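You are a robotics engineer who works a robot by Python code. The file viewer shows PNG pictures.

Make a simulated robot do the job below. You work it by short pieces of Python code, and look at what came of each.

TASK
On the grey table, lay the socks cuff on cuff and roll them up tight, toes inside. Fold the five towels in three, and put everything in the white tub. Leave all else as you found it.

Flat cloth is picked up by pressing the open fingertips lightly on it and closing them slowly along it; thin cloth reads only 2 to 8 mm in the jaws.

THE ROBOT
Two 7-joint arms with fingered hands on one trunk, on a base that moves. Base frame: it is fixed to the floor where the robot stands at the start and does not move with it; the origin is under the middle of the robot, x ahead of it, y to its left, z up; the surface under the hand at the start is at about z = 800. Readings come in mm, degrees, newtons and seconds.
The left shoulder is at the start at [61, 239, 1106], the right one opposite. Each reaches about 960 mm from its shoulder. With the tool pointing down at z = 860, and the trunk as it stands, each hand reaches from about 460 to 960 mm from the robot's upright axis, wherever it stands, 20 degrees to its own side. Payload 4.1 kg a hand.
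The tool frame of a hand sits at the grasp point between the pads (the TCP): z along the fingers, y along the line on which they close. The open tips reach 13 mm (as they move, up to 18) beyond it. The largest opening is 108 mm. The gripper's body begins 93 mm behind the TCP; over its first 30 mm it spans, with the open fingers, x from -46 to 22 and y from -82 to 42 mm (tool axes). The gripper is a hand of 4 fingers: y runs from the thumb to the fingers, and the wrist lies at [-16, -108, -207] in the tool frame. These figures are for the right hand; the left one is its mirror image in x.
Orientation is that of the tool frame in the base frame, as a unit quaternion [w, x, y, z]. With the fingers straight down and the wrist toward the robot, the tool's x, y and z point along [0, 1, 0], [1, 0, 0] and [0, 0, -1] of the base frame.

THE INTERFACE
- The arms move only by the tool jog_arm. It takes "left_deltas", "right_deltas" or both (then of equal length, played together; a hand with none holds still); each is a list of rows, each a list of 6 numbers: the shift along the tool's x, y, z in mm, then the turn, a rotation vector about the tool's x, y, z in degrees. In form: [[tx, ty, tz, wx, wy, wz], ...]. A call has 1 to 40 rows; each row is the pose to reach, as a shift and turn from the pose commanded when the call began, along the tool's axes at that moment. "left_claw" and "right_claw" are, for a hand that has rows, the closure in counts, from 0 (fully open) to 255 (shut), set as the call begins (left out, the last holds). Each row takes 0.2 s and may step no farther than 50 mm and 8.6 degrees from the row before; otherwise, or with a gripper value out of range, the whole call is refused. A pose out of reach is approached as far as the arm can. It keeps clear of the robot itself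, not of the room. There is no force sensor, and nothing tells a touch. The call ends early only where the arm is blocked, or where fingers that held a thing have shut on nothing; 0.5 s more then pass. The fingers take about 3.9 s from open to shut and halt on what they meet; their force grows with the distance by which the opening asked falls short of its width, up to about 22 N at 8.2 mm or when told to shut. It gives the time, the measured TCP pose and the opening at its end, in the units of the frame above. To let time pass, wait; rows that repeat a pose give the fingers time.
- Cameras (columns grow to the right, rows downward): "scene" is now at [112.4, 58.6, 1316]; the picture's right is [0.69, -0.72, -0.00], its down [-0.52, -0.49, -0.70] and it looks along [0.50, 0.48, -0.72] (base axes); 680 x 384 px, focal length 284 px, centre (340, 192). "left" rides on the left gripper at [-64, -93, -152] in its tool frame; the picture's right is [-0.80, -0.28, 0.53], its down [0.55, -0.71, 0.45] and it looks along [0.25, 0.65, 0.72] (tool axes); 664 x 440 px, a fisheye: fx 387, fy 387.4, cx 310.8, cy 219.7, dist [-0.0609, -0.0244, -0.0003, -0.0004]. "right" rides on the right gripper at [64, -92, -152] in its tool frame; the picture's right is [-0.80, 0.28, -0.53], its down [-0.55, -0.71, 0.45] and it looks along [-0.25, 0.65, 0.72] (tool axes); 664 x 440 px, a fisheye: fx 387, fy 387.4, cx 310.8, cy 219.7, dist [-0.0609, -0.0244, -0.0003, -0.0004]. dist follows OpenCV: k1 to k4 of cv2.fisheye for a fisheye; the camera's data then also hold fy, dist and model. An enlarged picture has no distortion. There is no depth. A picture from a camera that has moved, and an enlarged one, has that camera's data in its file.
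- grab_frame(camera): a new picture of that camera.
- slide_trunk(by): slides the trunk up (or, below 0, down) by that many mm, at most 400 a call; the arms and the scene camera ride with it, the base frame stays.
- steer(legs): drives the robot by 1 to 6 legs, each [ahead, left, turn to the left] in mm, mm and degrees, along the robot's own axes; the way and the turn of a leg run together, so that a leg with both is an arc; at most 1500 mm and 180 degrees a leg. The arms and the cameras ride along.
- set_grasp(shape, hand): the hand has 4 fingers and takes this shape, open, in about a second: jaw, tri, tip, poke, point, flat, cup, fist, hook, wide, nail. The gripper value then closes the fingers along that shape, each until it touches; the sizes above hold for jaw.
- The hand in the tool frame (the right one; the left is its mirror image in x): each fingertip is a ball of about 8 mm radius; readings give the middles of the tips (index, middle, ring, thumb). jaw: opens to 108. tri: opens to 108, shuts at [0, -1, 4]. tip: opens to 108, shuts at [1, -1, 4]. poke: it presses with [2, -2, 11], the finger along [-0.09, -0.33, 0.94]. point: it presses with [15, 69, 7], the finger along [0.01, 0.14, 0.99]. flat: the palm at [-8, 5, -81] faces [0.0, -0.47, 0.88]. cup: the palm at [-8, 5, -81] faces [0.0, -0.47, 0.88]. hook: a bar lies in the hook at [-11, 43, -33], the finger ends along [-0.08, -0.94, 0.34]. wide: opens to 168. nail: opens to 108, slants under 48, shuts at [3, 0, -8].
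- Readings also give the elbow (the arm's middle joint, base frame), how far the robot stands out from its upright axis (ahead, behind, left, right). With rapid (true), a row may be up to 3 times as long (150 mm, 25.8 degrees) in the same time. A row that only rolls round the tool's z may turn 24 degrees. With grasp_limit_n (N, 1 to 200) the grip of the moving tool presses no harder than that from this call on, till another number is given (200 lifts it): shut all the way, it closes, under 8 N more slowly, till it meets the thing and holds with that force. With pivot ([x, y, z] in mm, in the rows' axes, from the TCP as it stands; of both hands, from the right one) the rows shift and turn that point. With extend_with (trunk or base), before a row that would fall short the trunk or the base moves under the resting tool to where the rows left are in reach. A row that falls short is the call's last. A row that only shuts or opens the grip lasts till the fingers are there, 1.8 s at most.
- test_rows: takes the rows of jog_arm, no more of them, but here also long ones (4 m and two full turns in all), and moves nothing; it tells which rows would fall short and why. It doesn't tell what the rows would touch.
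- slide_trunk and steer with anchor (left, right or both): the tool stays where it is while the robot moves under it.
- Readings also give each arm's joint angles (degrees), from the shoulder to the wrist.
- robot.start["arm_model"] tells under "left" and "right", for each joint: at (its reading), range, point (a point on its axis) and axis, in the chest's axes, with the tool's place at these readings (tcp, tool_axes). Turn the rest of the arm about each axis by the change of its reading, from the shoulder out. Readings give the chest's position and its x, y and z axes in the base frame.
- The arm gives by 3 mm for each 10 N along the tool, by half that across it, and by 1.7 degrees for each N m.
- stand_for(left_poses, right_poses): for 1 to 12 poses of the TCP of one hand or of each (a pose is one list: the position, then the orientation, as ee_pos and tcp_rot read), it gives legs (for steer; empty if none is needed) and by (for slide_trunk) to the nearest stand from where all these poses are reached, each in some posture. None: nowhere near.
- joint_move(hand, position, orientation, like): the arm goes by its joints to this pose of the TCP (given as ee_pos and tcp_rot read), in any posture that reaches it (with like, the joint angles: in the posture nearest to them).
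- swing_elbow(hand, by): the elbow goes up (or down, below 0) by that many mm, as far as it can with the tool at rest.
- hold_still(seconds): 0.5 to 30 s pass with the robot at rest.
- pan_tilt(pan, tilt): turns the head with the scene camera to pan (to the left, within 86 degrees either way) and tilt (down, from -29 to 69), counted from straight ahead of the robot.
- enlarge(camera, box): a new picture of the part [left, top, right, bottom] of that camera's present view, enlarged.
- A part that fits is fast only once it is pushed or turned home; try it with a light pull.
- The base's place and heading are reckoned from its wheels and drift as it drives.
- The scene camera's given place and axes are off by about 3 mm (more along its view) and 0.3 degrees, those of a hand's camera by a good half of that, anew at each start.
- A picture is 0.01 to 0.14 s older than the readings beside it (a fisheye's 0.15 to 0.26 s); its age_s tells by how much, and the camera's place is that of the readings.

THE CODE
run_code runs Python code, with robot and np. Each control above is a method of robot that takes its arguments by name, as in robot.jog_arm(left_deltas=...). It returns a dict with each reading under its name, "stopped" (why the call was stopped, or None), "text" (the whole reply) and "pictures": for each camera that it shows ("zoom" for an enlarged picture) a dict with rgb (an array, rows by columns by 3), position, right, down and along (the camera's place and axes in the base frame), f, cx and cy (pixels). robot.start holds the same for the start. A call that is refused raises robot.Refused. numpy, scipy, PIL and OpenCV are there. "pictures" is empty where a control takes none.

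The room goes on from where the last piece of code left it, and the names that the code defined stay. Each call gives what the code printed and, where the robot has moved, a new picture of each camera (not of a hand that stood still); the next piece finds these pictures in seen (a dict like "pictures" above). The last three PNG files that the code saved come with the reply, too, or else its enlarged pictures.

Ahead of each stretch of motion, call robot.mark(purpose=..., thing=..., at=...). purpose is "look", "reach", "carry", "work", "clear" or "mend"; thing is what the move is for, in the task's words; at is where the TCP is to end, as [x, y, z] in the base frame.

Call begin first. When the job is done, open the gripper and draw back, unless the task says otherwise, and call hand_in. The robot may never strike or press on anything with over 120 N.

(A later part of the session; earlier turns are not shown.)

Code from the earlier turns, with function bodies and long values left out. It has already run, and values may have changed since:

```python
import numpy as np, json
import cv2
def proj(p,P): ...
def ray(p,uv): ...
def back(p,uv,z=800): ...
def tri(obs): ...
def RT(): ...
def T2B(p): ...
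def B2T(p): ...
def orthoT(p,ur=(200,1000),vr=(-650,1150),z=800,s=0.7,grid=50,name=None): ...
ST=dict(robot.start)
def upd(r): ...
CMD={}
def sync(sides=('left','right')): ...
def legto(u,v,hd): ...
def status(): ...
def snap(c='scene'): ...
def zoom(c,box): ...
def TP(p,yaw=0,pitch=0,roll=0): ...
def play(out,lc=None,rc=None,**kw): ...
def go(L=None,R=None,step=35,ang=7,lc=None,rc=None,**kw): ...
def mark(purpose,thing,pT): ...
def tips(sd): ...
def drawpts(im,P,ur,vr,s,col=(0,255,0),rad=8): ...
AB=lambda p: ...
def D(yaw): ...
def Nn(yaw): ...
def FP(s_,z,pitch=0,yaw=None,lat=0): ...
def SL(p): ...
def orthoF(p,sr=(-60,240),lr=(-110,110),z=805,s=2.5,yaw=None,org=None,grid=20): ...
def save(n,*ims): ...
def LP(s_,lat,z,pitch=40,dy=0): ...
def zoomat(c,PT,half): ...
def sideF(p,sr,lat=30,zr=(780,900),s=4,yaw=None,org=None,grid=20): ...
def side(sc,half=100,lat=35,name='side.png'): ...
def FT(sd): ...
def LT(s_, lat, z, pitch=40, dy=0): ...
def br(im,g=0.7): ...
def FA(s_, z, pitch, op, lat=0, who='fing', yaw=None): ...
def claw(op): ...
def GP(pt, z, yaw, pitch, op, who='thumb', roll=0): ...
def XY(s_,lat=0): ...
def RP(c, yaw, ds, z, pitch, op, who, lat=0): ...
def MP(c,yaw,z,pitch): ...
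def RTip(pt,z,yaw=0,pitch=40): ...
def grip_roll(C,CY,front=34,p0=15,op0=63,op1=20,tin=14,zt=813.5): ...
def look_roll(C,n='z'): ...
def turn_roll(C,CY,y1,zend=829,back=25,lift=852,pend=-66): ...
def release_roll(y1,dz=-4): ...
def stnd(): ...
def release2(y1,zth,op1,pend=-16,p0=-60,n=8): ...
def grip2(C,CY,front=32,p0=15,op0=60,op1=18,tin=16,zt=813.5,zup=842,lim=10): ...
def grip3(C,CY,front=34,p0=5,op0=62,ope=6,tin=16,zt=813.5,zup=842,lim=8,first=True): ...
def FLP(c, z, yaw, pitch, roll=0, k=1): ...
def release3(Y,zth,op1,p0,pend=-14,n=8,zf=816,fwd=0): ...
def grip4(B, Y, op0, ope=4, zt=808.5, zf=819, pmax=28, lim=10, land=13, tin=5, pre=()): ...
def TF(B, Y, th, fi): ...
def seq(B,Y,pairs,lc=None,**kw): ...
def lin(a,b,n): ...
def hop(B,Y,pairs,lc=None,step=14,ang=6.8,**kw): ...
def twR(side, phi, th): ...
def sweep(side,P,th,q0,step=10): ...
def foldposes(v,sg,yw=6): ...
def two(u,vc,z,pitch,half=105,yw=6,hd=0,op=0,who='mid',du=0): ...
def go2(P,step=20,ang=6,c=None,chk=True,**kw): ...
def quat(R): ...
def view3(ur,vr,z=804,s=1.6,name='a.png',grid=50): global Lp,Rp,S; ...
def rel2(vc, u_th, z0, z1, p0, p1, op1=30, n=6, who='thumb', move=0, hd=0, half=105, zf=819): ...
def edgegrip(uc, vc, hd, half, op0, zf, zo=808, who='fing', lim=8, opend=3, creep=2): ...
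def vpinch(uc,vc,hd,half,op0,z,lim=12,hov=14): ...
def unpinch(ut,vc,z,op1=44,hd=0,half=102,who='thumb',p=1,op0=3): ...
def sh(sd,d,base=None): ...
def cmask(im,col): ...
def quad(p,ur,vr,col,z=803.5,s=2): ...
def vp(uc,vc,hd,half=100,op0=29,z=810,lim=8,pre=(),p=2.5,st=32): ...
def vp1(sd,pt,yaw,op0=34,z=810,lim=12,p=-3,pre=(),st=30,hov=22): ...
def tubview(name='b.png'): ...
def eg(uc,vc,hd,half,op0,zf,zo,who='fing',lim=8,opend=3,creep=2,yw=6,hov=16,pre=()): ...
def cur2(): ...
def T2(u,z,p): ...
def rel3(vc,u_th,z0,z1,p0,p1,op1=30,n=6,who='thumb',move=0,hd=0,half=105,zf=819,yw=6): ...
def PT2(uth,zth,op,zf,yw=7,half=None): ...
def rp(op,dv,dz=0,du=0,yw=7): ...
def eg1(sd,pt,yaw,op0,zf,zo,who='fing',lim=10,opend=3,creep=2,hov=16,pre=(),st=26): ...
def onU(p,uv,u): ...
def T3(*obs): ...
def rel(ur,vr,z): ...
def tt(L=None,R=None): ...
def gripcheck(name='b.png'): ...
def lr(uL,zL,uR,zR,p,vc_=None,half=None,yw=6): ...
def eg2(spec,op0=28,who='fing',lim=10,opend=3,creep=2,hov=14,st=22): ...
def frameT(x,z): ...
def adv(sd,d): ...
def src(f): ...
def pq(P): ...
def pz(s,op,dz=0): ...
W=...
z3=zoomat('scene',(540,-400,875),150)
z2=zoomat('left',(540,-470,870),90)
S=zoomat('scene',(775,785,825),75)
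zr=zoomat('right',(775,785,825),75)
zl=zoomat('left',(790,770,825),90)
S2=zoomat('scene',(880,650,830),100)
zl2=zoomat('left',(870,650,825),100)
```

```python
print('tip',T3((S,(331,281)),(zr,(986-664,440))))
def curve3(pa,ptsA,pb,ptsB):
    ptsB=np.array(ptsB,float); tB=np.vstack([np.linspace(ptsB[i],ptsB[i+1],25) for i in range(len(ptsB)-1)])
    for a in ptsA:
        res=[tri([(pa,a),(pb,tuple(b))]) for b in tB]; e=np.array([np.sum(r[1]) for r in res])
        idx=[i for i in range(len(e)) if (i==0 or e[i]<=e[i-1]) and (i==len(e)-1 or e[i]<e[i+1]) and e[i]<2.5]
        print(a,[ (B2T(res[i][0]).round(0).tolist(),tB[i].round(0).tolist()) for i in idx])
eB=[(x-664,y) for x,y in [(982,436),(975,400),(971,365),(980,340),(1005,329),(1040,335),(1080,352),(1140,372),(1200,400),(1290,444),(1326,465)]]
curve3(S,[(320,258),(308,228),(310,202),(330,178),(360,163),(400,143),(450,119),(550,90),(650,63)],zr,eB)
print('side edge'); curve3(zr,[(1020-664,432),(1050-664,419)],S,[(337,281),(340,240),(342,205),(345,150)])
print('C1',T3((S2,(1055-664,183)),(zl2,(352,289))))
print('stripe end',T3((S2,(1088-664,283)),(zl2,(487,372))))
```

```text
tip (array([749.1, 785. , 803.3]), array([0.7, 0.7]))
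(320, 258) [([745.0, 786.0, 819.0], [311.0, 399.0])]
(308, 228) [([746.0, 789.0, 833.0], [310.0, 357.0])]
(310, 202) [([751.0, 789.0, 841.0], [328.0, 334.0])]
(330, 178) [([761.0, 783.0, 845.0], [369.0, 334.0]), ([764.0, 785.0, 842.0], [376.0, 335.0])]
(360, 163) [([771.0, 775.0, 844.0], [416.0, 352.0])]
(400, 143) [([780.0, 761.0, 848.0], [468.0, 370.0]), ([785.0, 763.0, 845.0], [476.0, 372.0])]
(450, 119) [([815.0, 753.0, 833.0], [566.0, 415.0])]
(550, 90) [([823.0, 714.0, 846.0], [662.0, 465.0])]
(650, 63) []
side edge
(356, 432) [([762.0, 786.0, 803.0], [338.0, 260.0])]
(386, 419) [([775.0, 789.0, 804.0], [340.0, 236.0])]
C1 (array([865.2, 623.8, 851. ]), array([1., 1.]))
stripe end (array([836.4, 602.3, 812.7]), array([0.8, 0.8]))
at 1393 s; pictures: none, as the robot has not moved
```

```python
for z in (835,825,815,808):
    q=B2T(back(S,(358,154),z)); print(z,q.round(0),np.linalg.norm(q-np.array([757,786,844])).round(0))
G=np.array([768.,791,833]); PG=TP(G,18,45,0); PRE=(PG[0]-PG[1]@np.array([0,0,75.]),PG[1])
print(B2T(PRE[0]),RT().T@PG[1]); print(tt(L=[PRE,PG]))
PG2=TP(G,18,45,25); print(RT().T@PG2[1])
```

```text
835 [787. 781. 835.] 32.0
825 [799. 786. 825.] 46.0
815 [811. 791. 815.] 62.0
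808 [820. 794. 808.] 73.0
[717.6 774.6 886. ] [[-0.3  0.7  0.7]
 [ 1.   0.2  0.2]
 [ 0.   0.7 -0.7]]
every row is in reach
[[-0.6  0.7  0.5]
 [ 0.8  0.2  0.6]
 [ 0.3  0.7 -0.6]]
at 1393 s; pictures: scene
```

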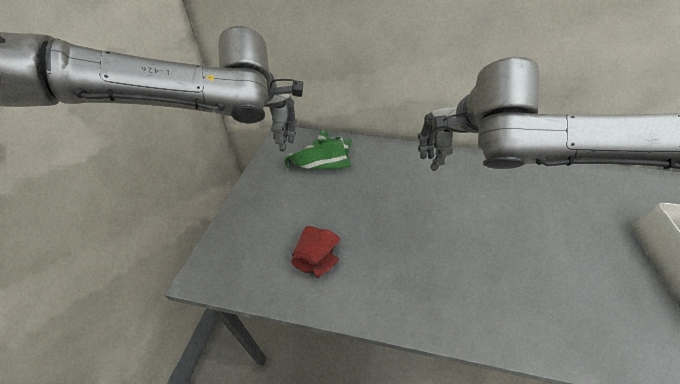

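```python
G=np.array([768.,790,833]); PG=TP(G,10,50,-20); PRE=(PG[0]-PG[1]@np.array([0,0,70.]),PG[1])
print(B2T(PRE[0]),(RT().T@PG[1]).round(2).tolist()); print(tt(L=[PRE,PG]))
mark('reach','green towel',G)
go(L=[PRE],step=28,ang=7,lc=claw(28)); status(); print(tips('left'))
zl=zoom('left',[230,120,490,380]); S=zoomat('scene',(765,785,835),75); zr=zoomat('right',(765,785,835),85)
save('a.png',br(zl['rgb'],0.65),br(zr['rgb'],0.65)); save('b.png',br(S['rgb'],0.65))
```

```text
[714.2 804.8 875.3] [[0.09, 0.63, 0.77], [0.97, 0.11, -0.21], [-0.22, 0.77, -0.6]]
every row is in reach
t 1395.1 stand [-64.2 480.8   8.8] chest z 1231.0 out [860.0, 290.0, 510.0, 600.0]
left [714.5 804.2 875.5] yaw -5 pitch 52 open 28.1 cmd-err [ 0.3 -0.6  0.2] q [  34.   36.  -40.   63. -105.  -14.  170.] elb [175. 947. 989.]
right [ 572.6  378.  1040.1] yaw 19 pitch -0 open 23.8 cmd-err [-0.1 -1.3 -0.5] q [ 73.  70. -76. 130.  51. -67.  75.] elb [ 350.    6. 1269.]
[[730.9 797.6 892.4]
 [732.8 814.7 888.1]
 [730.7 833.9 885.5]
 [702.2 801.  855.2]]
at 1395 s; pictures: scene, left, a.png, b.png
```

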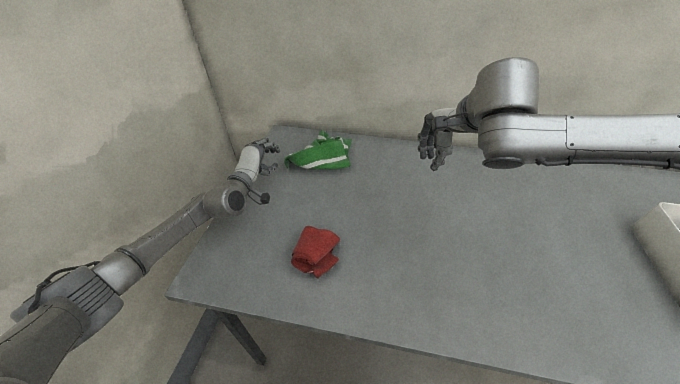

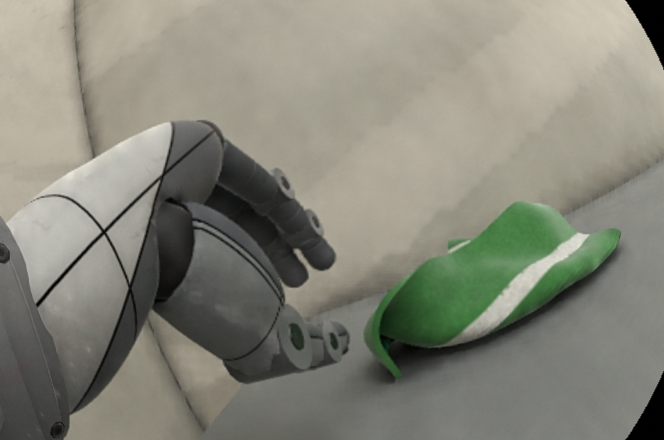

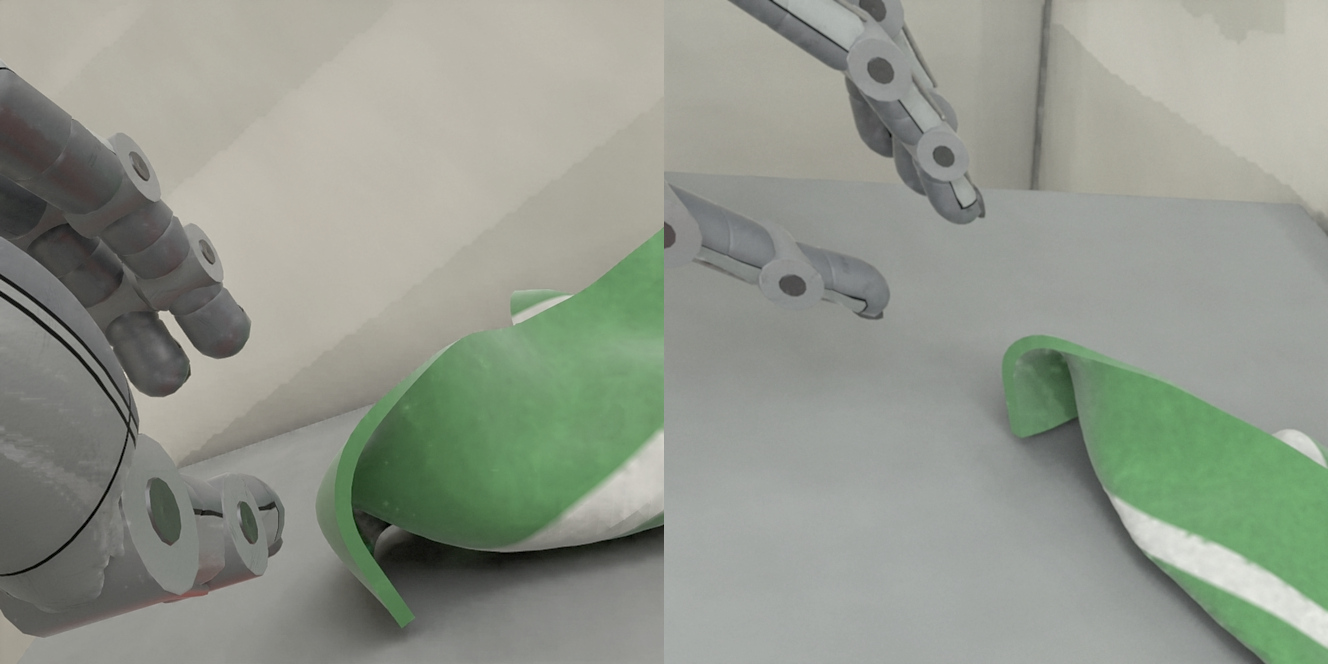

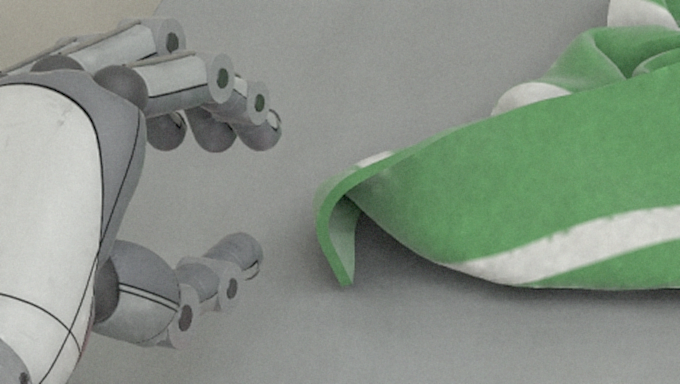

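```python
print('tip',T3((S,(346,284)),(zr,(1022-664,436)),(zl,(406,624))))
eL=[(406,622),(375,570),(352,530),(343,490),(350,455),(380,412),(420,372),(470,333),(520,320),(580,285)]
curve3(S,[(335,262),(324,232),(326,205),(345,181),(375,167),(415,147)],zl,eL)
zz=np.array([0.7,0,-0.7]); yy=np.array([0.5,0.7,0.5]); xx=np.cross(yy,zz)
RG=frameT(xx,zz); PG=(T2B(np.array([768.,789,826.5])),RG); PRE=(PG[0]-RG@np.array([0,0,48.]),RG)
print(tt(L=[PRE,PG,(PG[0]+np.array([0,0,60.]),RG),TP((700,720,1100),0,15),TP((640,620,1280),0,5)]))
print(robot.start['arm_model']['left'] if False else [j['range'] for j in robot.start['arm_model']['left']['joints']] if 'joints' in robot.start['arm_model']['left'] else robot.start['arm_model']['left'])
```

```text
tip (array([749.3, 784.2, 802.4]), array([1.3, 0.9, 0.6]))
(335, 262) [([743.0, 785.0, 820.0], [376.0, 572.0]), ([742.0, 785.0, 821.0], [375.0, 570.0]), ([680.0, 759.0, 877.0], [422.0, 370.0])]
(324, 232) [([740.0, 786.0, 838.0], [348.0, 512.0]), ([715.0, 775.0, 860.0], [360.0, 441.0])]
(326, 205) [([752.0, 788.0, 840.0], [343.0, 490.0])]
(345, 181) [([777.0, 790.0, 831.0], [343.0, 490.0]), ([761.0, 783.0, 845.0], [350.0, 455.0])]
(375, 167) [([827.0, 796.0, 797.0], [357.0, 538.0]), ([823.0, 796.0, 801.0], [352.0, 530.0]), ([762.0, 771.0, 853.0], [380.0, 412.0])]
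(415, 147) [([890.0, 801.0, 758.0], [375.0, 570.0]), ([770.0, 757.0, 857.0], [420.0, 372.0])]
every row is in reach
{'at': [-23.64, 71.89, 43.3, 134.95, 75.57, -81.68, 26.36], 'range': [[-66.0, 170.0], [-23.0, 147.0], [-147.0, 147.0], [2.0, 144.0], [-164.0, 164.0], [-115.0, 115.0], [-172.0, 172.0]], 'point': [[66.7, 163.4, 0.8], [58.0, 236.5, 2.7], [31.5, 344.1, -27.5], [-2.4, 605.0, -87.6], [96.1, 586.3, -41.7], [297.2, 545.8, 70.4], [330.5, 546.0, 26.6]], 'axis': [[0.0009, -0.9547, -0.2974], [0.9172, 0.1193, -0.3802], [0.2309, -0.9367, 0.2632], [0.3927, -0.1578, -0.906], [-0.7932, 0.4405, -0.4205], [-0.3529, -0.8952, -0.272], [-0.6058, -0.0029, 0.7956]], 'slides': [False, False, False, False, False, False, False], 'tcp': [406.4, 530.3, -136.1], 'tool_axes': [[-0.0004, 1.0, 0.0034], [1.0, 0.0004, 0.005], [0.005, 0.0034, -1.0]]}
at 1395 s; pictures: scene
```

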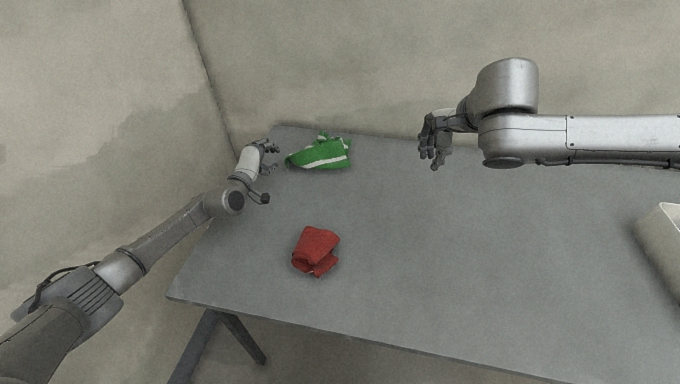

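```python
go(L=[PRE],step=12,ang=7,lc=claw(22)); status(); print(tips('left'))
def overlay(p,pts,col=(255,0,0),r=8):
    im=br(p['rgb'],0.65).copy()
    for q in pts:
        uv=proj(p,T2B(q)[None])[0]; rr=r/np.linalg.norm(T2B(q)-p['position'])*p['f']
        cv2.circle(im,(int(uv[0]),int(uv[1])),int(rr),col,1)
    return im
zl=zoom('left',[230,180,470,420]); S=zoomat('scene',(765,785,835),75); zr=zoomat('right',(765,785,835),85)
T_=tips('left'); dz=RT().T@RG[:,2]; pts=[t+48*dz for t in T_]+[T_[3]+24*dz]
save('a.png',overlay(zl,pts),overlay(zr,pts)); save('b.png',overlay(S,pts))
```

```text
t 1397.5 stand [-64.1 480.8   8.8] chest z 1232.0 out [860.0, 290.0, 360.0, 600.0]
left [733.9 787.8 860.7] yaw 35 pitch 36 open 21.8 cmd-err [-0.2 -1.2  0.3] q [ 32.  11. -26.  64. -47. -45. 109.] elb [196. 796. 926.]
right [ 572.7  376.6 1040.3] yaw 19 pitch -0 open 23.8 cmd-err [ 0.1 -2.7 -0.3] q [ 73.  70. -76. 130.  51. -67.  75.] elb [ 350.    6. 1270.]
[[750.2 793.2 871.4]
 [741.2 806.1 862.9]
 [729.8 820.7 856.3]
 [725.4 775.4 847.8]]
at 1398 s; pictures: scene, left, a.png, b.png
```

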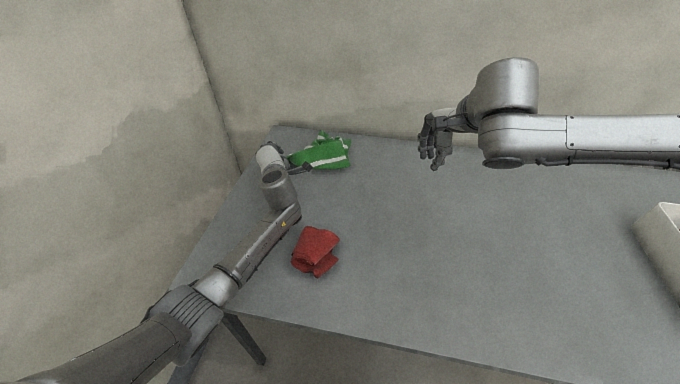

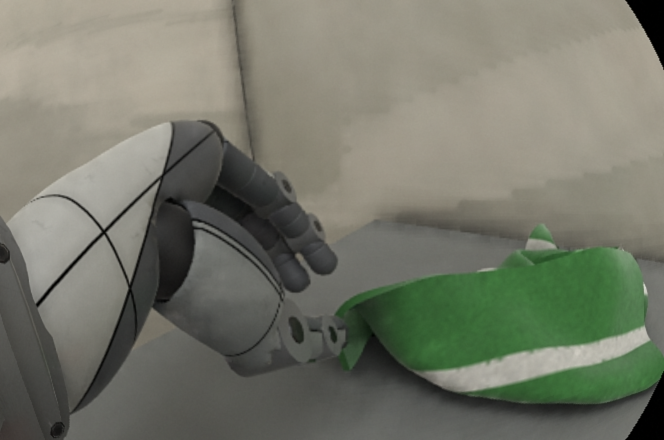

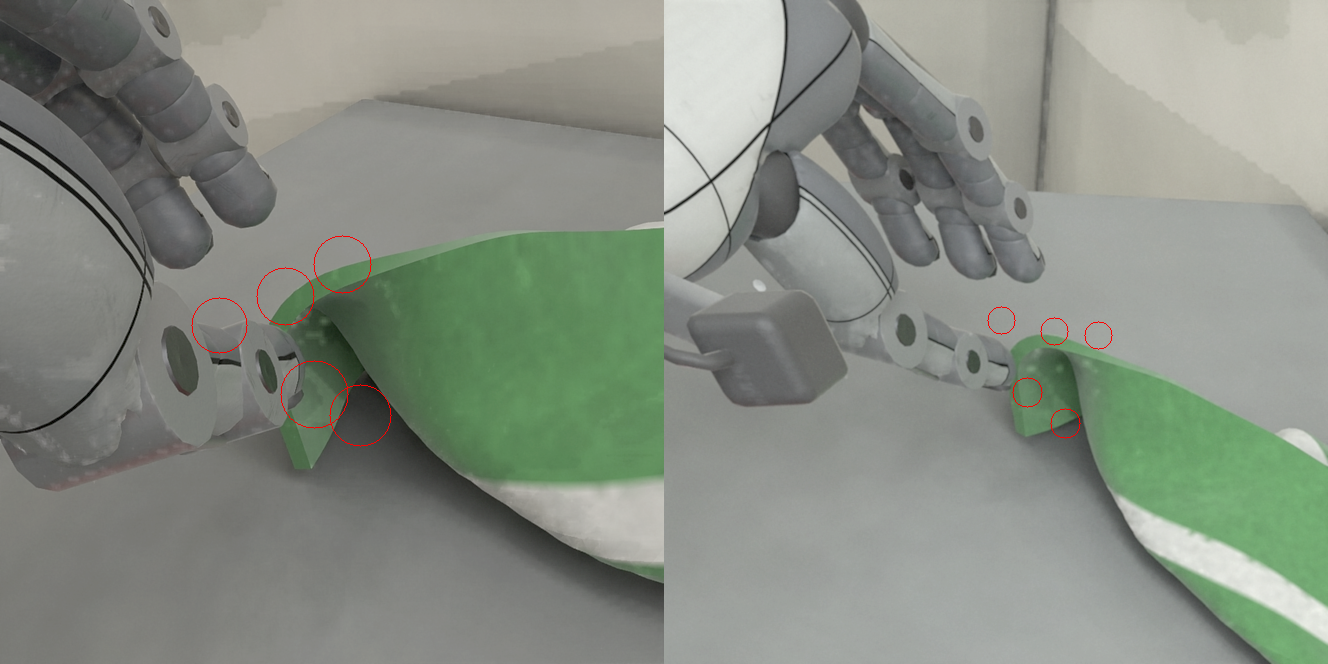

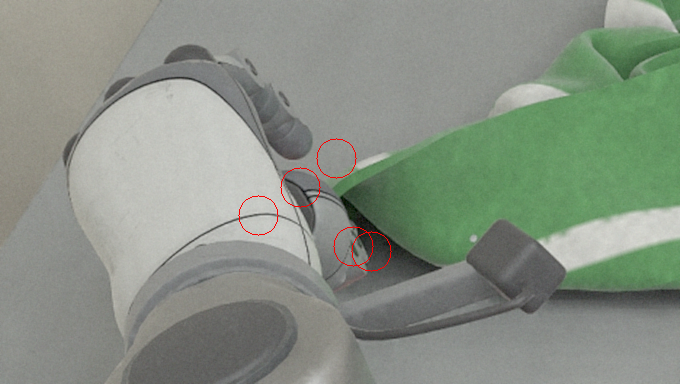

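```python
go(L=[(T2B(np.array([771.,789.5,827.5])),RG)],step=8); print(tips('left'))
ok=play({'left':[CMD['left']]*6},lc=255,grasp_limit_n=12); status()
t=np.array(ST['left_fingertips']); print(np.linalg.norm(t[0]-t[3]),np.linalg.norm(t[1]-t[3]))
zl=zoom('left',[230,180,470,420]); zr=zoomat('right',(765,785,835),85); save('a.png',br(zl['rgb'],0.6),br(zr['rgb'],0.6))
```

```text
[[787.5 794.4 838.3]
 [778.5 807.3 829.8]
 [767.1 821.9 823.2]
 [762.8 776.6 814.7]]
t 1402.5 stand [-64.1 480.8   8.8] chest z 1232.0 out [900.0, 290.0, 350.0, 600.0]
left [771.2 789.  827.9] yaw 35 pitch 36 open 0.0 cmd-err [ 0.2 -0.5  0.4] q [ 39.  11. -32.  47. -52. -40. 125.] elb [234. 791. 955.]
right [ 572.7  376.7 1040.3] yaw 19 pitch -0 open 23.8 cmd-err [ 0.1 -2.6 -0.3] q [ 73.  70. -76. 130.  51. -67.  75.] elb [ 350.    6. 1270.]
15.082771628583389 16.67033293008871
at 1402 s; pictures: scene, left, a.png
```

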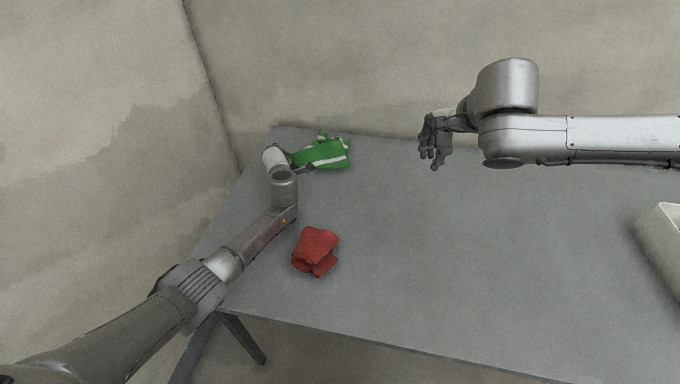

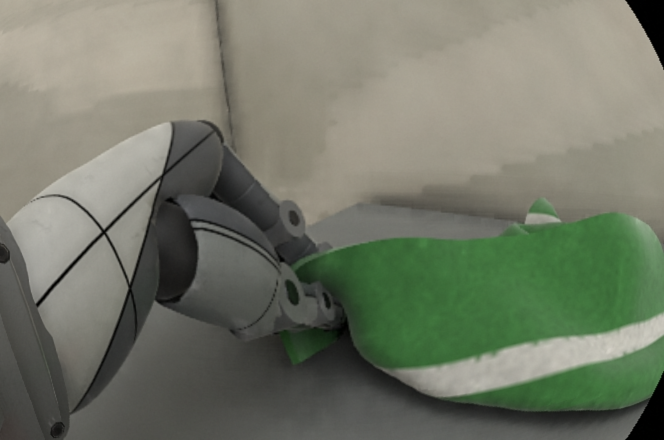

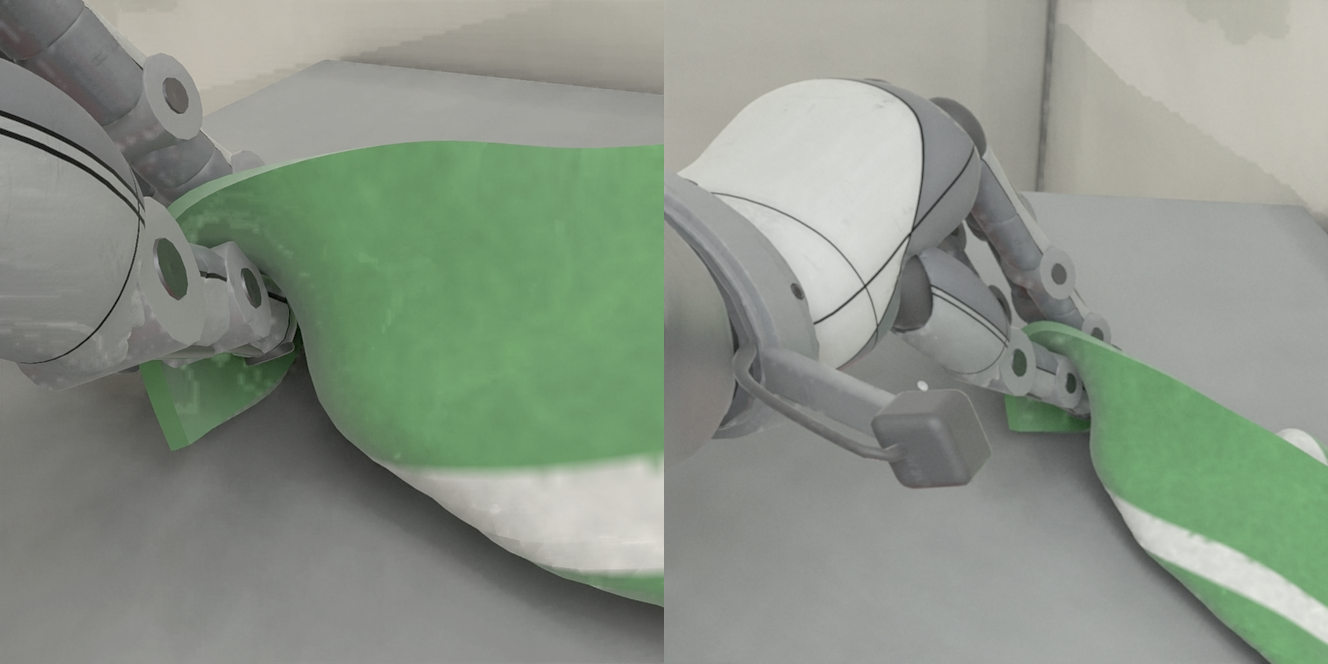

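```python
mark('carry','green towel',(650,640,1290))
W=[(CMD['left'][0]+RT()@np.array([-8,-4,70.]),RG),TP((715,730,1090),18,15),TP((650,640,1290),9,5)]
print(tt(L=W)); go(L=W,step=[14,22,24],ang=6); status()
t=np.array(ST['left_fingertips']); print(np.linalg.norm(t[0]-t[3]),np.linalg.norm(t[1]-t[3]))
S=zoomat('scene',(650,620,1070),290); zr=zoomat('right',(650,620,1070),290); save('a.png',br(S['rgb'],0.7)); save('b.png',br(zr['rgb'],0.7))
```

```text
every row is in reach
t 1408.9 stand [-64.1 480.8   8.8] chest z 1231.6 out [780.0, 290.0, 310.0, 600.0]
left [ 649.1  638.3 1290.1] yaw 9 pitch 5 open 0.0 cmd-err [-0.9 -1.7  0.1] q [  81.   17.  -23.   88.   28. -116.   46.] elb [ 369.  778. 1217.]
right [ 572.8  376.6 1040.2] yaw 19 pitch -0 open 23.8 cmd-err [ 0.1 -2.7 -0.4] q [ 73.  70. -76. 130.  51. -67.  75.] elb [ 350.    6. 1270.]
15.082771628583389 16.82646724657318
at 1410 s; pictures: scene, left, a.png, b.png
```

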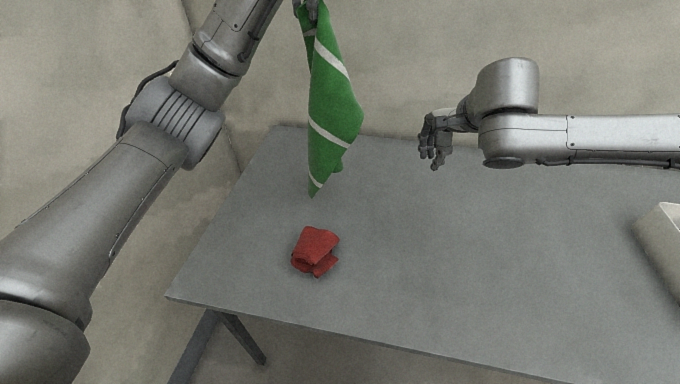

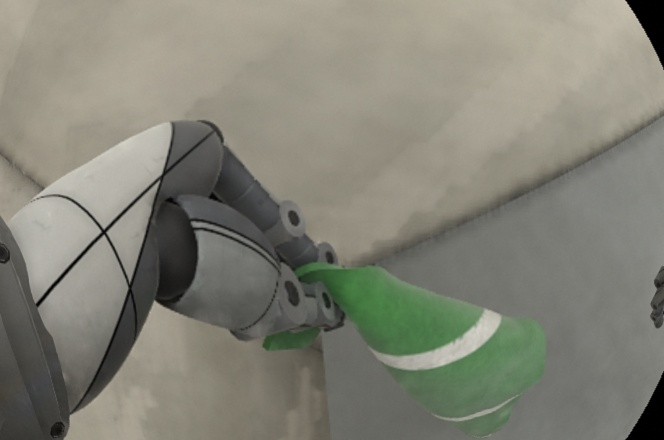

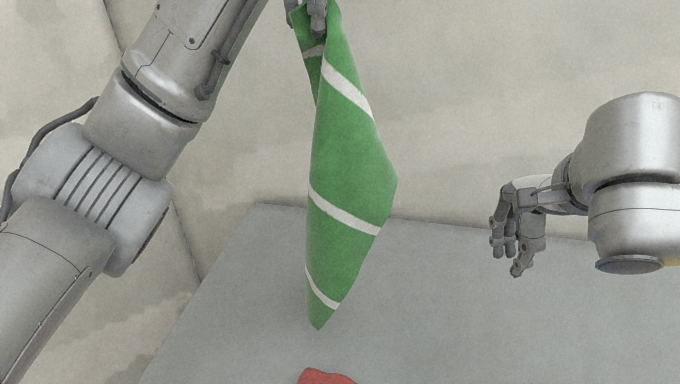

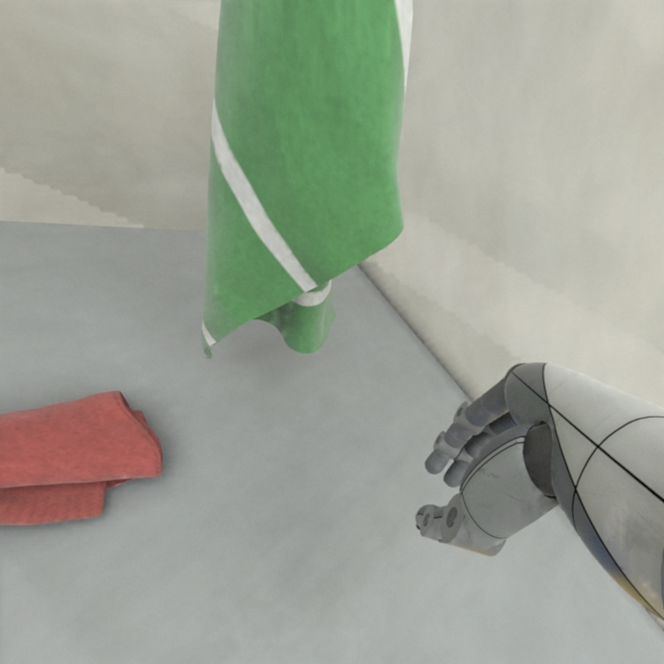

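```python
mark('carry','green towel',(540,200,1290))
upd(robot.steer(legs=[legto(-178,150,0)])); sync(); status()
W=[TP((520,230,1295),-35,0),TP((510,200,1295),-72,0)]
print(tt(L=W))
```

```text
t 1412.6 stand [-180.7  150.7   -0.6] chest z 1231.6 out [780.0, 290.0, 310.0, 600.0]
left [ 549.   192.7 1290.2] yaw -0 pitch 5 open 0.0 cmd-err [0. 0. 0.] q [  81.   17.  -23.   88.   28. -116.   46.] elb [ 295.  375. 1217.]
right [ 431.6  -53.3 1040.2] yaw 10 pitch -0 open 23.8 cmd-err [0. 0. 0.] q [ 73.  70. -76. 130.  51. -67.  75.] elb [ 152. -383. 1269.]
every row is in reach
at 1413 s; pictures: scene, right, left
```

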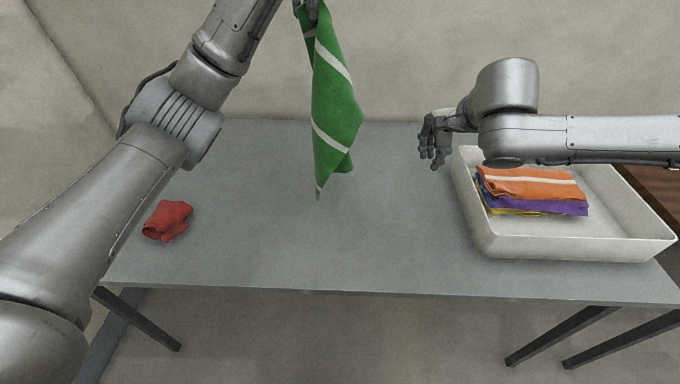

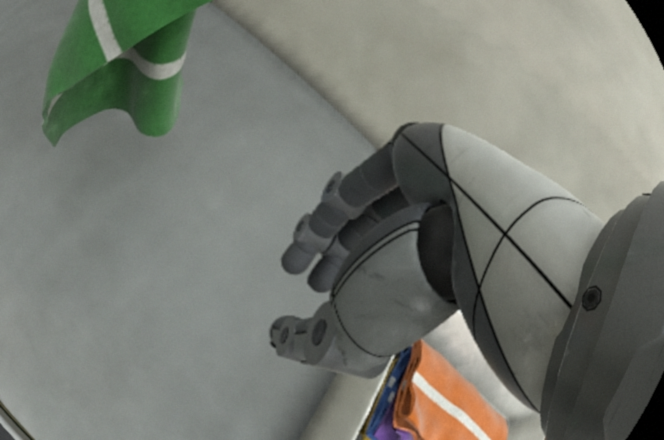

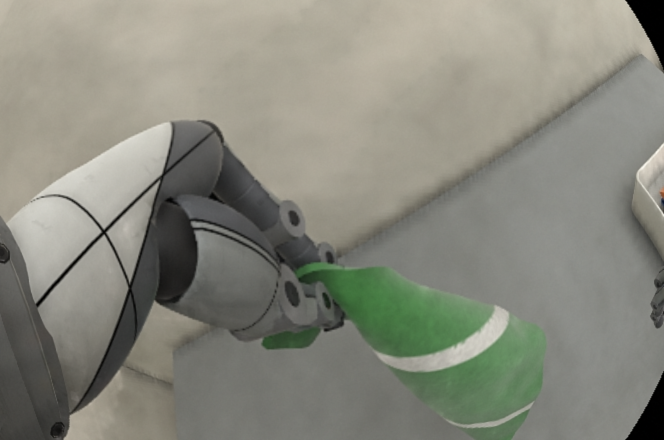

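```python
for pos in [(500,200,1295),(420,200,1295),(380,150,1295),(420,300,1295)]:
    for yw in (-90,-110,-130):
        print(pos,yw,tt(L=[TP(pos,-45,0),TP(pos,yw,0)])[:150])
```

```text
(500, 200, 1295) -90 every row is in reach
(500, 200, 1295) -110 every row is in reach
(500, 200, 1295) -130 every row is in reach
(420, 200, 1295) -90 every row is in reach
(420, 200, 1295) -110 every row is in reach
(420, 200, 1295) -130 every row is in reach
(380, 150, 1295) -90 every row is in reach
(380, 150, 1295) -110 every row is in reach
(380, 150, 1295) -130 every row is in reach
(420, 300, 1295) -90 every row is in reach
(420, 300, 1295) -110 every row is in reach
(420, 300, 1295) -130 every row is in reach
at 1418 s; pictures: scene
```

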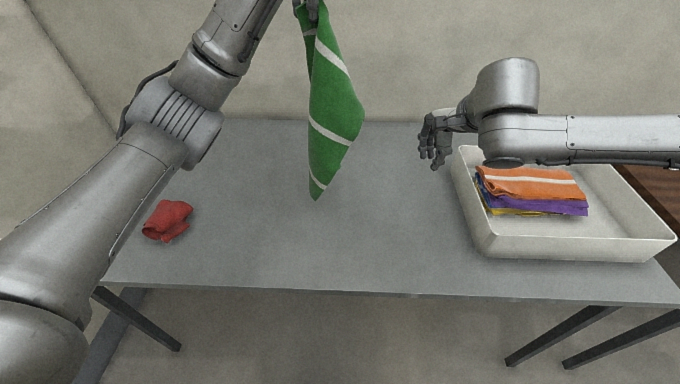

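```python
for yw in (-150,-170): print(yw,tt(L=[TP((480,210,1295),-60,0),TP((450,220,1295),-120,0),TP((450,220,1295),yw,0)])[:170])
mark('work','green towel',(460,220,1295))
go(L=[TP((490,210,1295),-60,0),TP((460,220,1295),-120,0)],step=20,ang=6); status()
S=zoomat('scene',(460,220,1070),260); zr=zoomat('right',(460,220,1050),230); save('a.png',br(S['rgb'],0.7)); save('b.png',br(zr['rgb'],0.7))
```

```text
-150 every row is in reach
-170 left hand would fall short: row 3 (row 3: joint 5, 6 at its end (1 is at the shoulder); short by 1.0 mm and 15.0 degrees; the last pose is in reach with the trunk moved b
t 1426.6 stand [-180.6  150.8   -0.5] chest z 1230.9 out [760.0, 290.0, 420.0, 600.0]
left [ 460.1  219.3 1295. ] yaw -120 pitch 0 open 0.0 cmd-err [ 0.1 -0.7 -0. ] q [  96.   39.  -42.   68.  124. -106.  -53.] elb [ 272.  480. 1347.]
right [ 431.8  -53.  1040.3] yaw 10 pitch -0 open 23.8 cmd-err [0.2 0.4 0.1] q [ 73.  70. -76. 130.  51. -67.  75.] elb [ 152. -384. 1269.]
at 1427 s; pictures: scene, left, a.png, b.png
```

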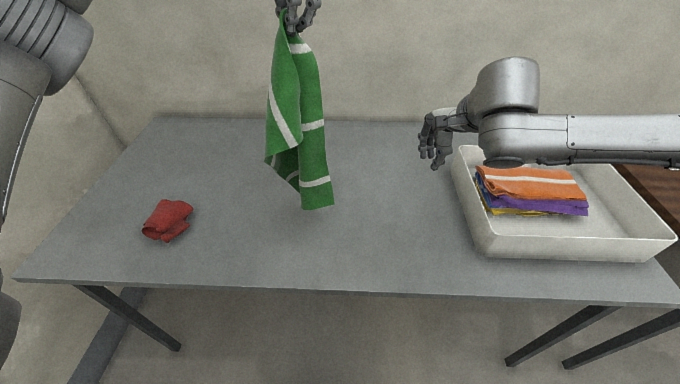

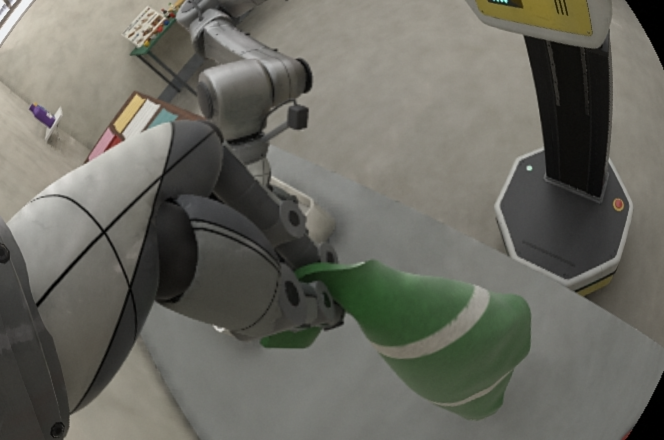

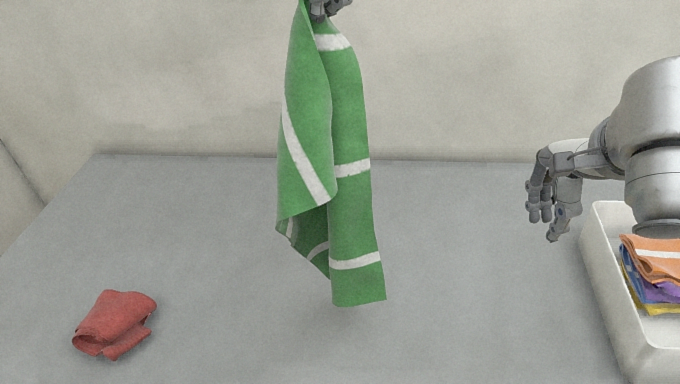

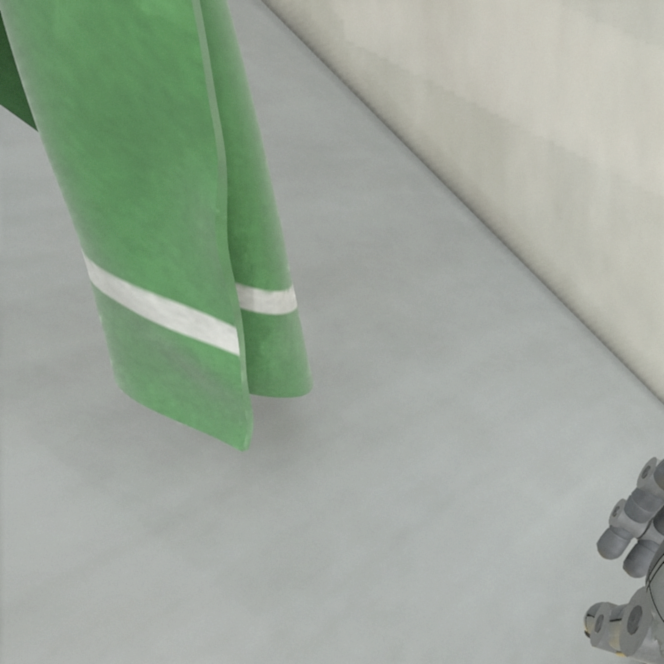

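```python
S=zoomat('scene',(420,225,1130),130); save('a.png',br(S['rgb'],0.6))
S1=zoomat('scene',(400,225,1085),60); save('b.png',br(S1['rgb'],0.55))
zl=zoom('left',[290,190,560,440]); Rp=snap('right'); save('c.png',br(zl['rgb'],0.6),br(Rp['rgb'],0.6))
print(B2T(S['position']),B2T(zl['position']),B2T(Rp['position']))
```

```text
[ -47.4  146.1 1439.4] [ 450.2  332.1 1446.2] [ 330.3   -6.1 1191.8]
at 1430 s; pictures: a.png, b.png, c.png
```

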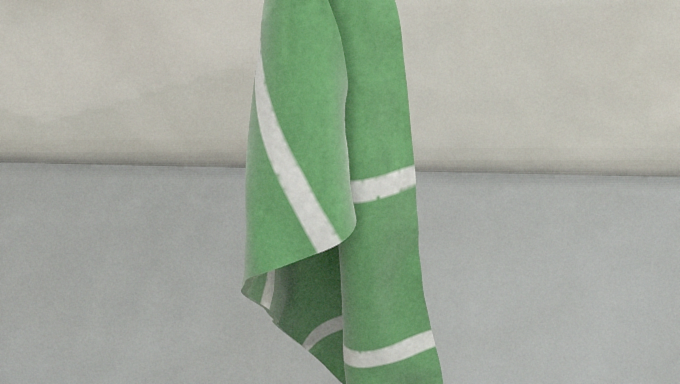

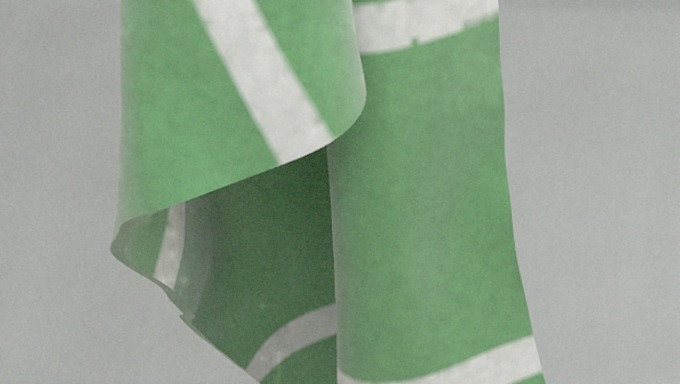

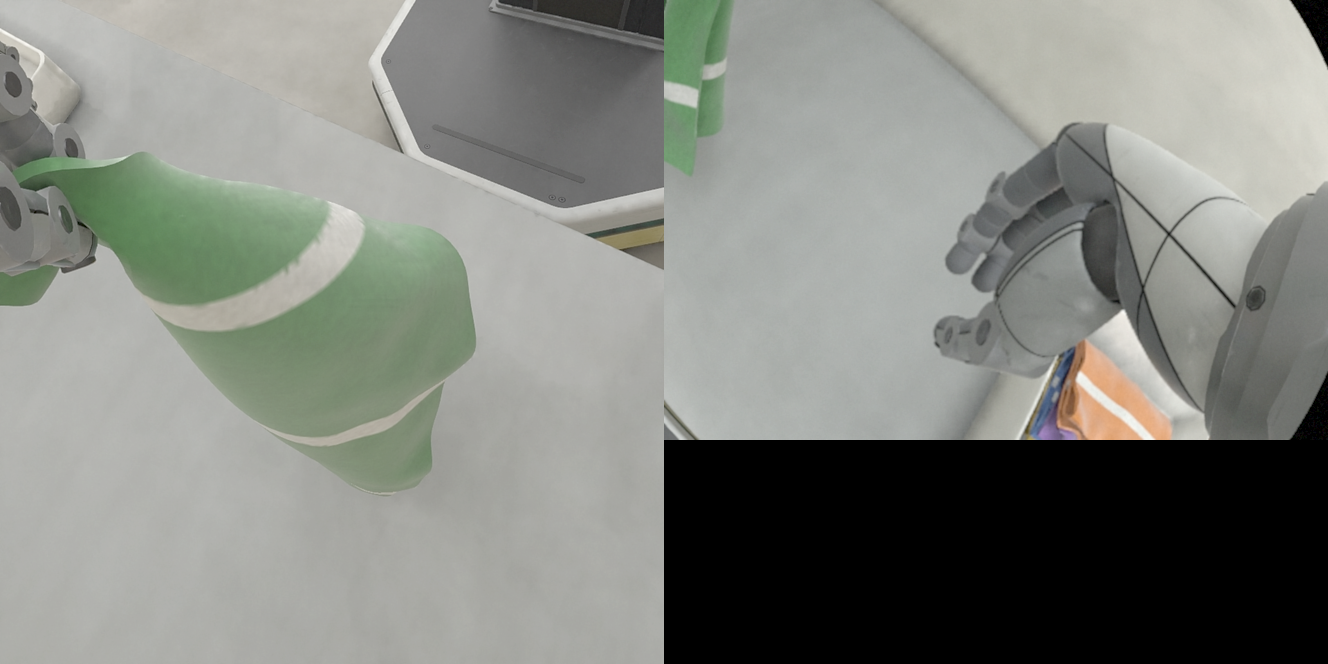

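```python
def onS(p,uv,c,r):
    o=B2T(p['position']); d=RT().T@ray(p,uv); d/=np.linalg.norm(d); b=(o-c)@d; q=b*b-((o-c)@(o-c)-r*r)
    return [(o+d*(-b+s*np.sqrt(max(q,0)))).round(0) for s in(-1,1)]
g=B2T(CMD['left'][0])
for uv,r in[((333,140),219),((280,163),222),((366,97),217)]: print(uv,onS(S1,uv,g,r))
print('kink',T3((S1,(111,249)),(zl,(475,350))))
print('mid stripe end',T3((S1,(157,275)),(zl,(443,382))))
```

```text
(333, 140) [array([ 259.,  201., 1211.]), array([ 437.,  232., 1078.])]
(280, 163) [array([ 256.,  212., 1207.]), array([ 425.,  248., 1078.])]
(366, 97) [array([ 257.,  193., 1222.]), array([ 460.,  223., 1078.])]
kink (array([ 407.1,  301.8, 1058.1]), array([0.4, 0.4]))
mid stripe end (array([ 426.6,  294.8, 1030.3]), array([0.9, 0.9]))
at 1430 s; pictures: none, as the robot has not moved
```

```python
def FR(phi,dn=15):
    a=np.radians(phi); b=np.radians(dn); z=np.array([np.cos(a)*np.cos(b),np.sin(a)*np.cos(b),-np.sin(b)]); return frameT((0,0,1),z)
R1=FR(68,15); C=np.array([452.,228,1100]); PRE=(T2B(C)-R1@np.array([0,0,115.]),R1); print(B2T(PRE[0]))
print(tt(R=[PRE]))
mark('reach','green towel',C)
go(R=[PRE],step=25,ang=7,rc=claw(34)); status()
Rp=snap('right'); zr=zoomat('right',(450,225,1090),100); save('a.png',br(Rp['rgb'],0.6),br(zr['rgb'],0.55))
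S1=zoomat('scene',(440,215,1085),90); save('b.png',br(S1['rgb'],0.55))
```

```text
[ 410.4  125.  1129.8]
every row is in reach
t 1433.0 stand [-180.6  150.8   -0.5] chest z 1231.4 out [760.0, 290.0, 420.0, 540.0]
left [ 459.9  220.3 1295. ] yaw -120 pitch 0 open 0.0 cmd-err [-0.1  0.3 -0. ] q [  96.   39.  -42.   68.  124. -106.  -53.] elb [ 272.  480. 1347.]
right [ 410.2  126.4 1129.7] yaw -22 pitch 1 open 34.4 cmd-err [-0.2  1.4 -0.1] q [ 38.  43. -51. 134.  -3. -60. 141.] elb [ 133. -311. 1022.]
at 1434 s; pictures: scene, right, a.png, b.png
```

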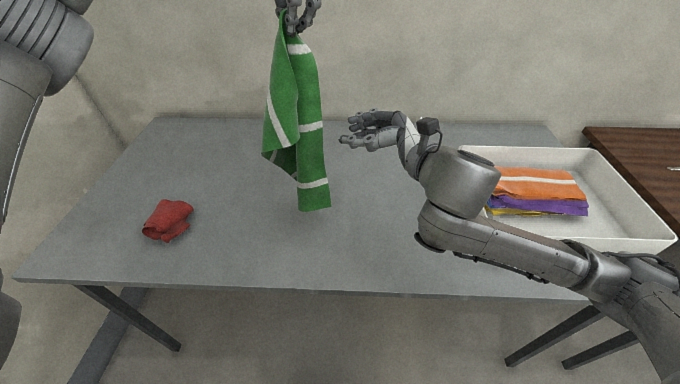

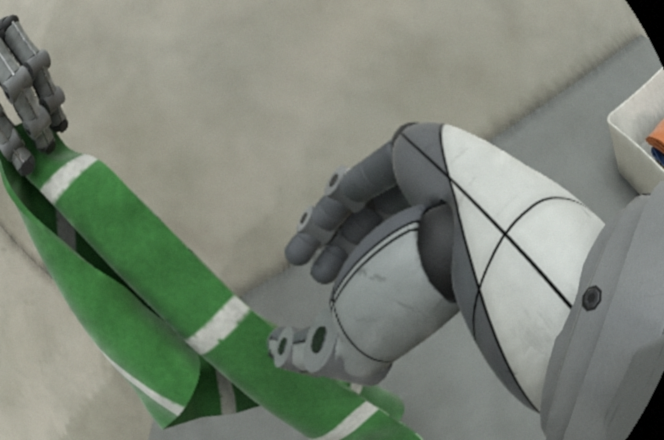

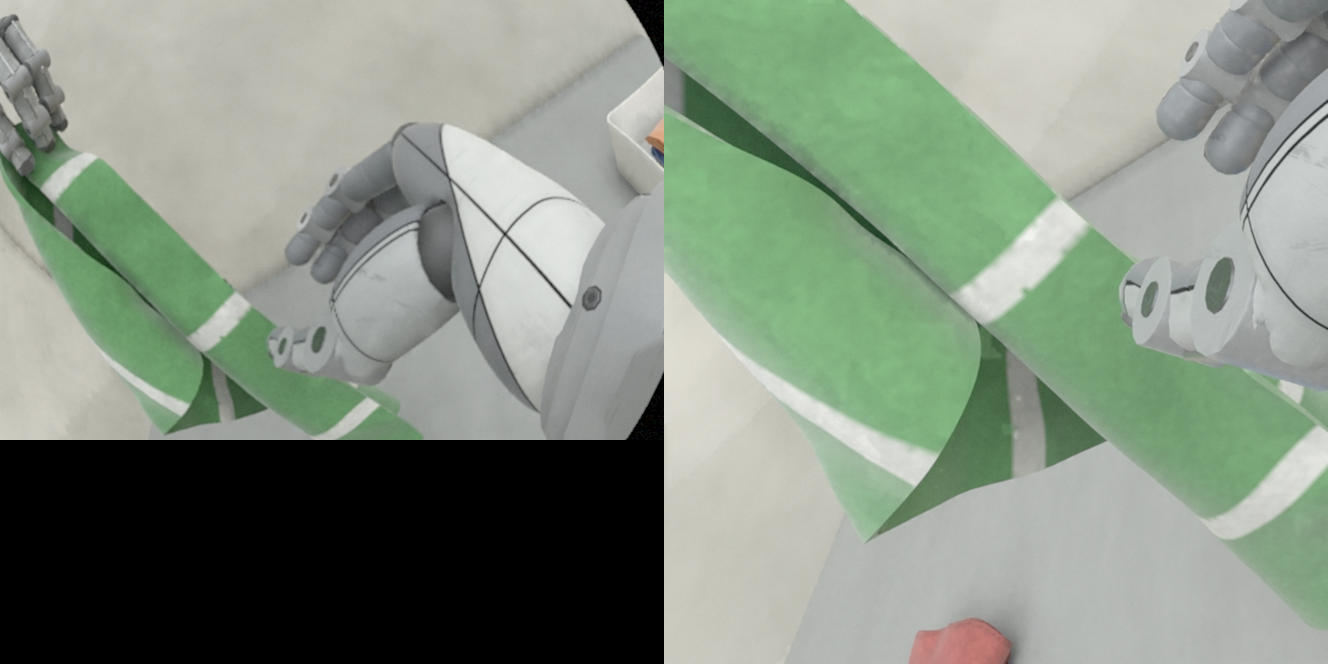

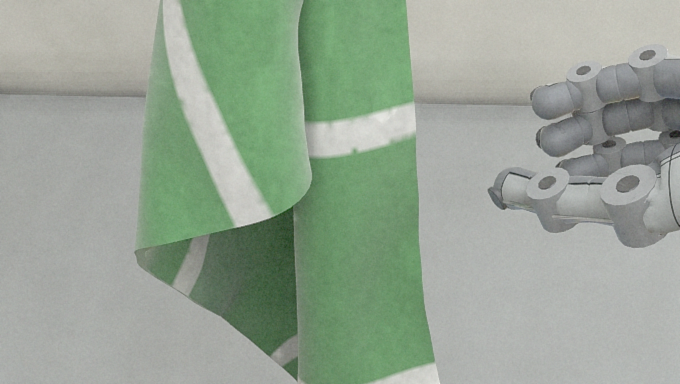

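```python
print(T3((S1,(271,217)),(zr,(940-664,454))),T3((S1,(235,226)),(zr,(917-664,487))))
print(T3((S1,(414,101)),(zr,(1058-664,196))),T3((S1,(415,135)),(zr,(1088-664,225))))
print('kink',T3((S1,(136,251)),(zr,(865-664,541))))
zr2=zoomat('right',(450,225,1090),100); S2=zoomat('scene',(440,215,1085),90)
save('a.png',br(zr2['rgb'],0.55),br(S2['rgb'],0.55)); print(ST['t'] if 't' in ST else '')
```

```text
(array([ 391.9,  239.2, 1110.3]), array([0.6, 0.6])) (array([ 389.3,  254.3, 1106.6]), array([0.3, 0.3]))
(array([ 446.7,  180.5, 1130.9]), array([0.6, 0.6])) (array([ 444.5,  180.8, 1115.7]), array([1.3, 1.3]))
kink (array([ 390.2,  298.5, 1093.6]), array([0.1, 0.1]))
1433.0
at 1434 s; pictures: a.png
```

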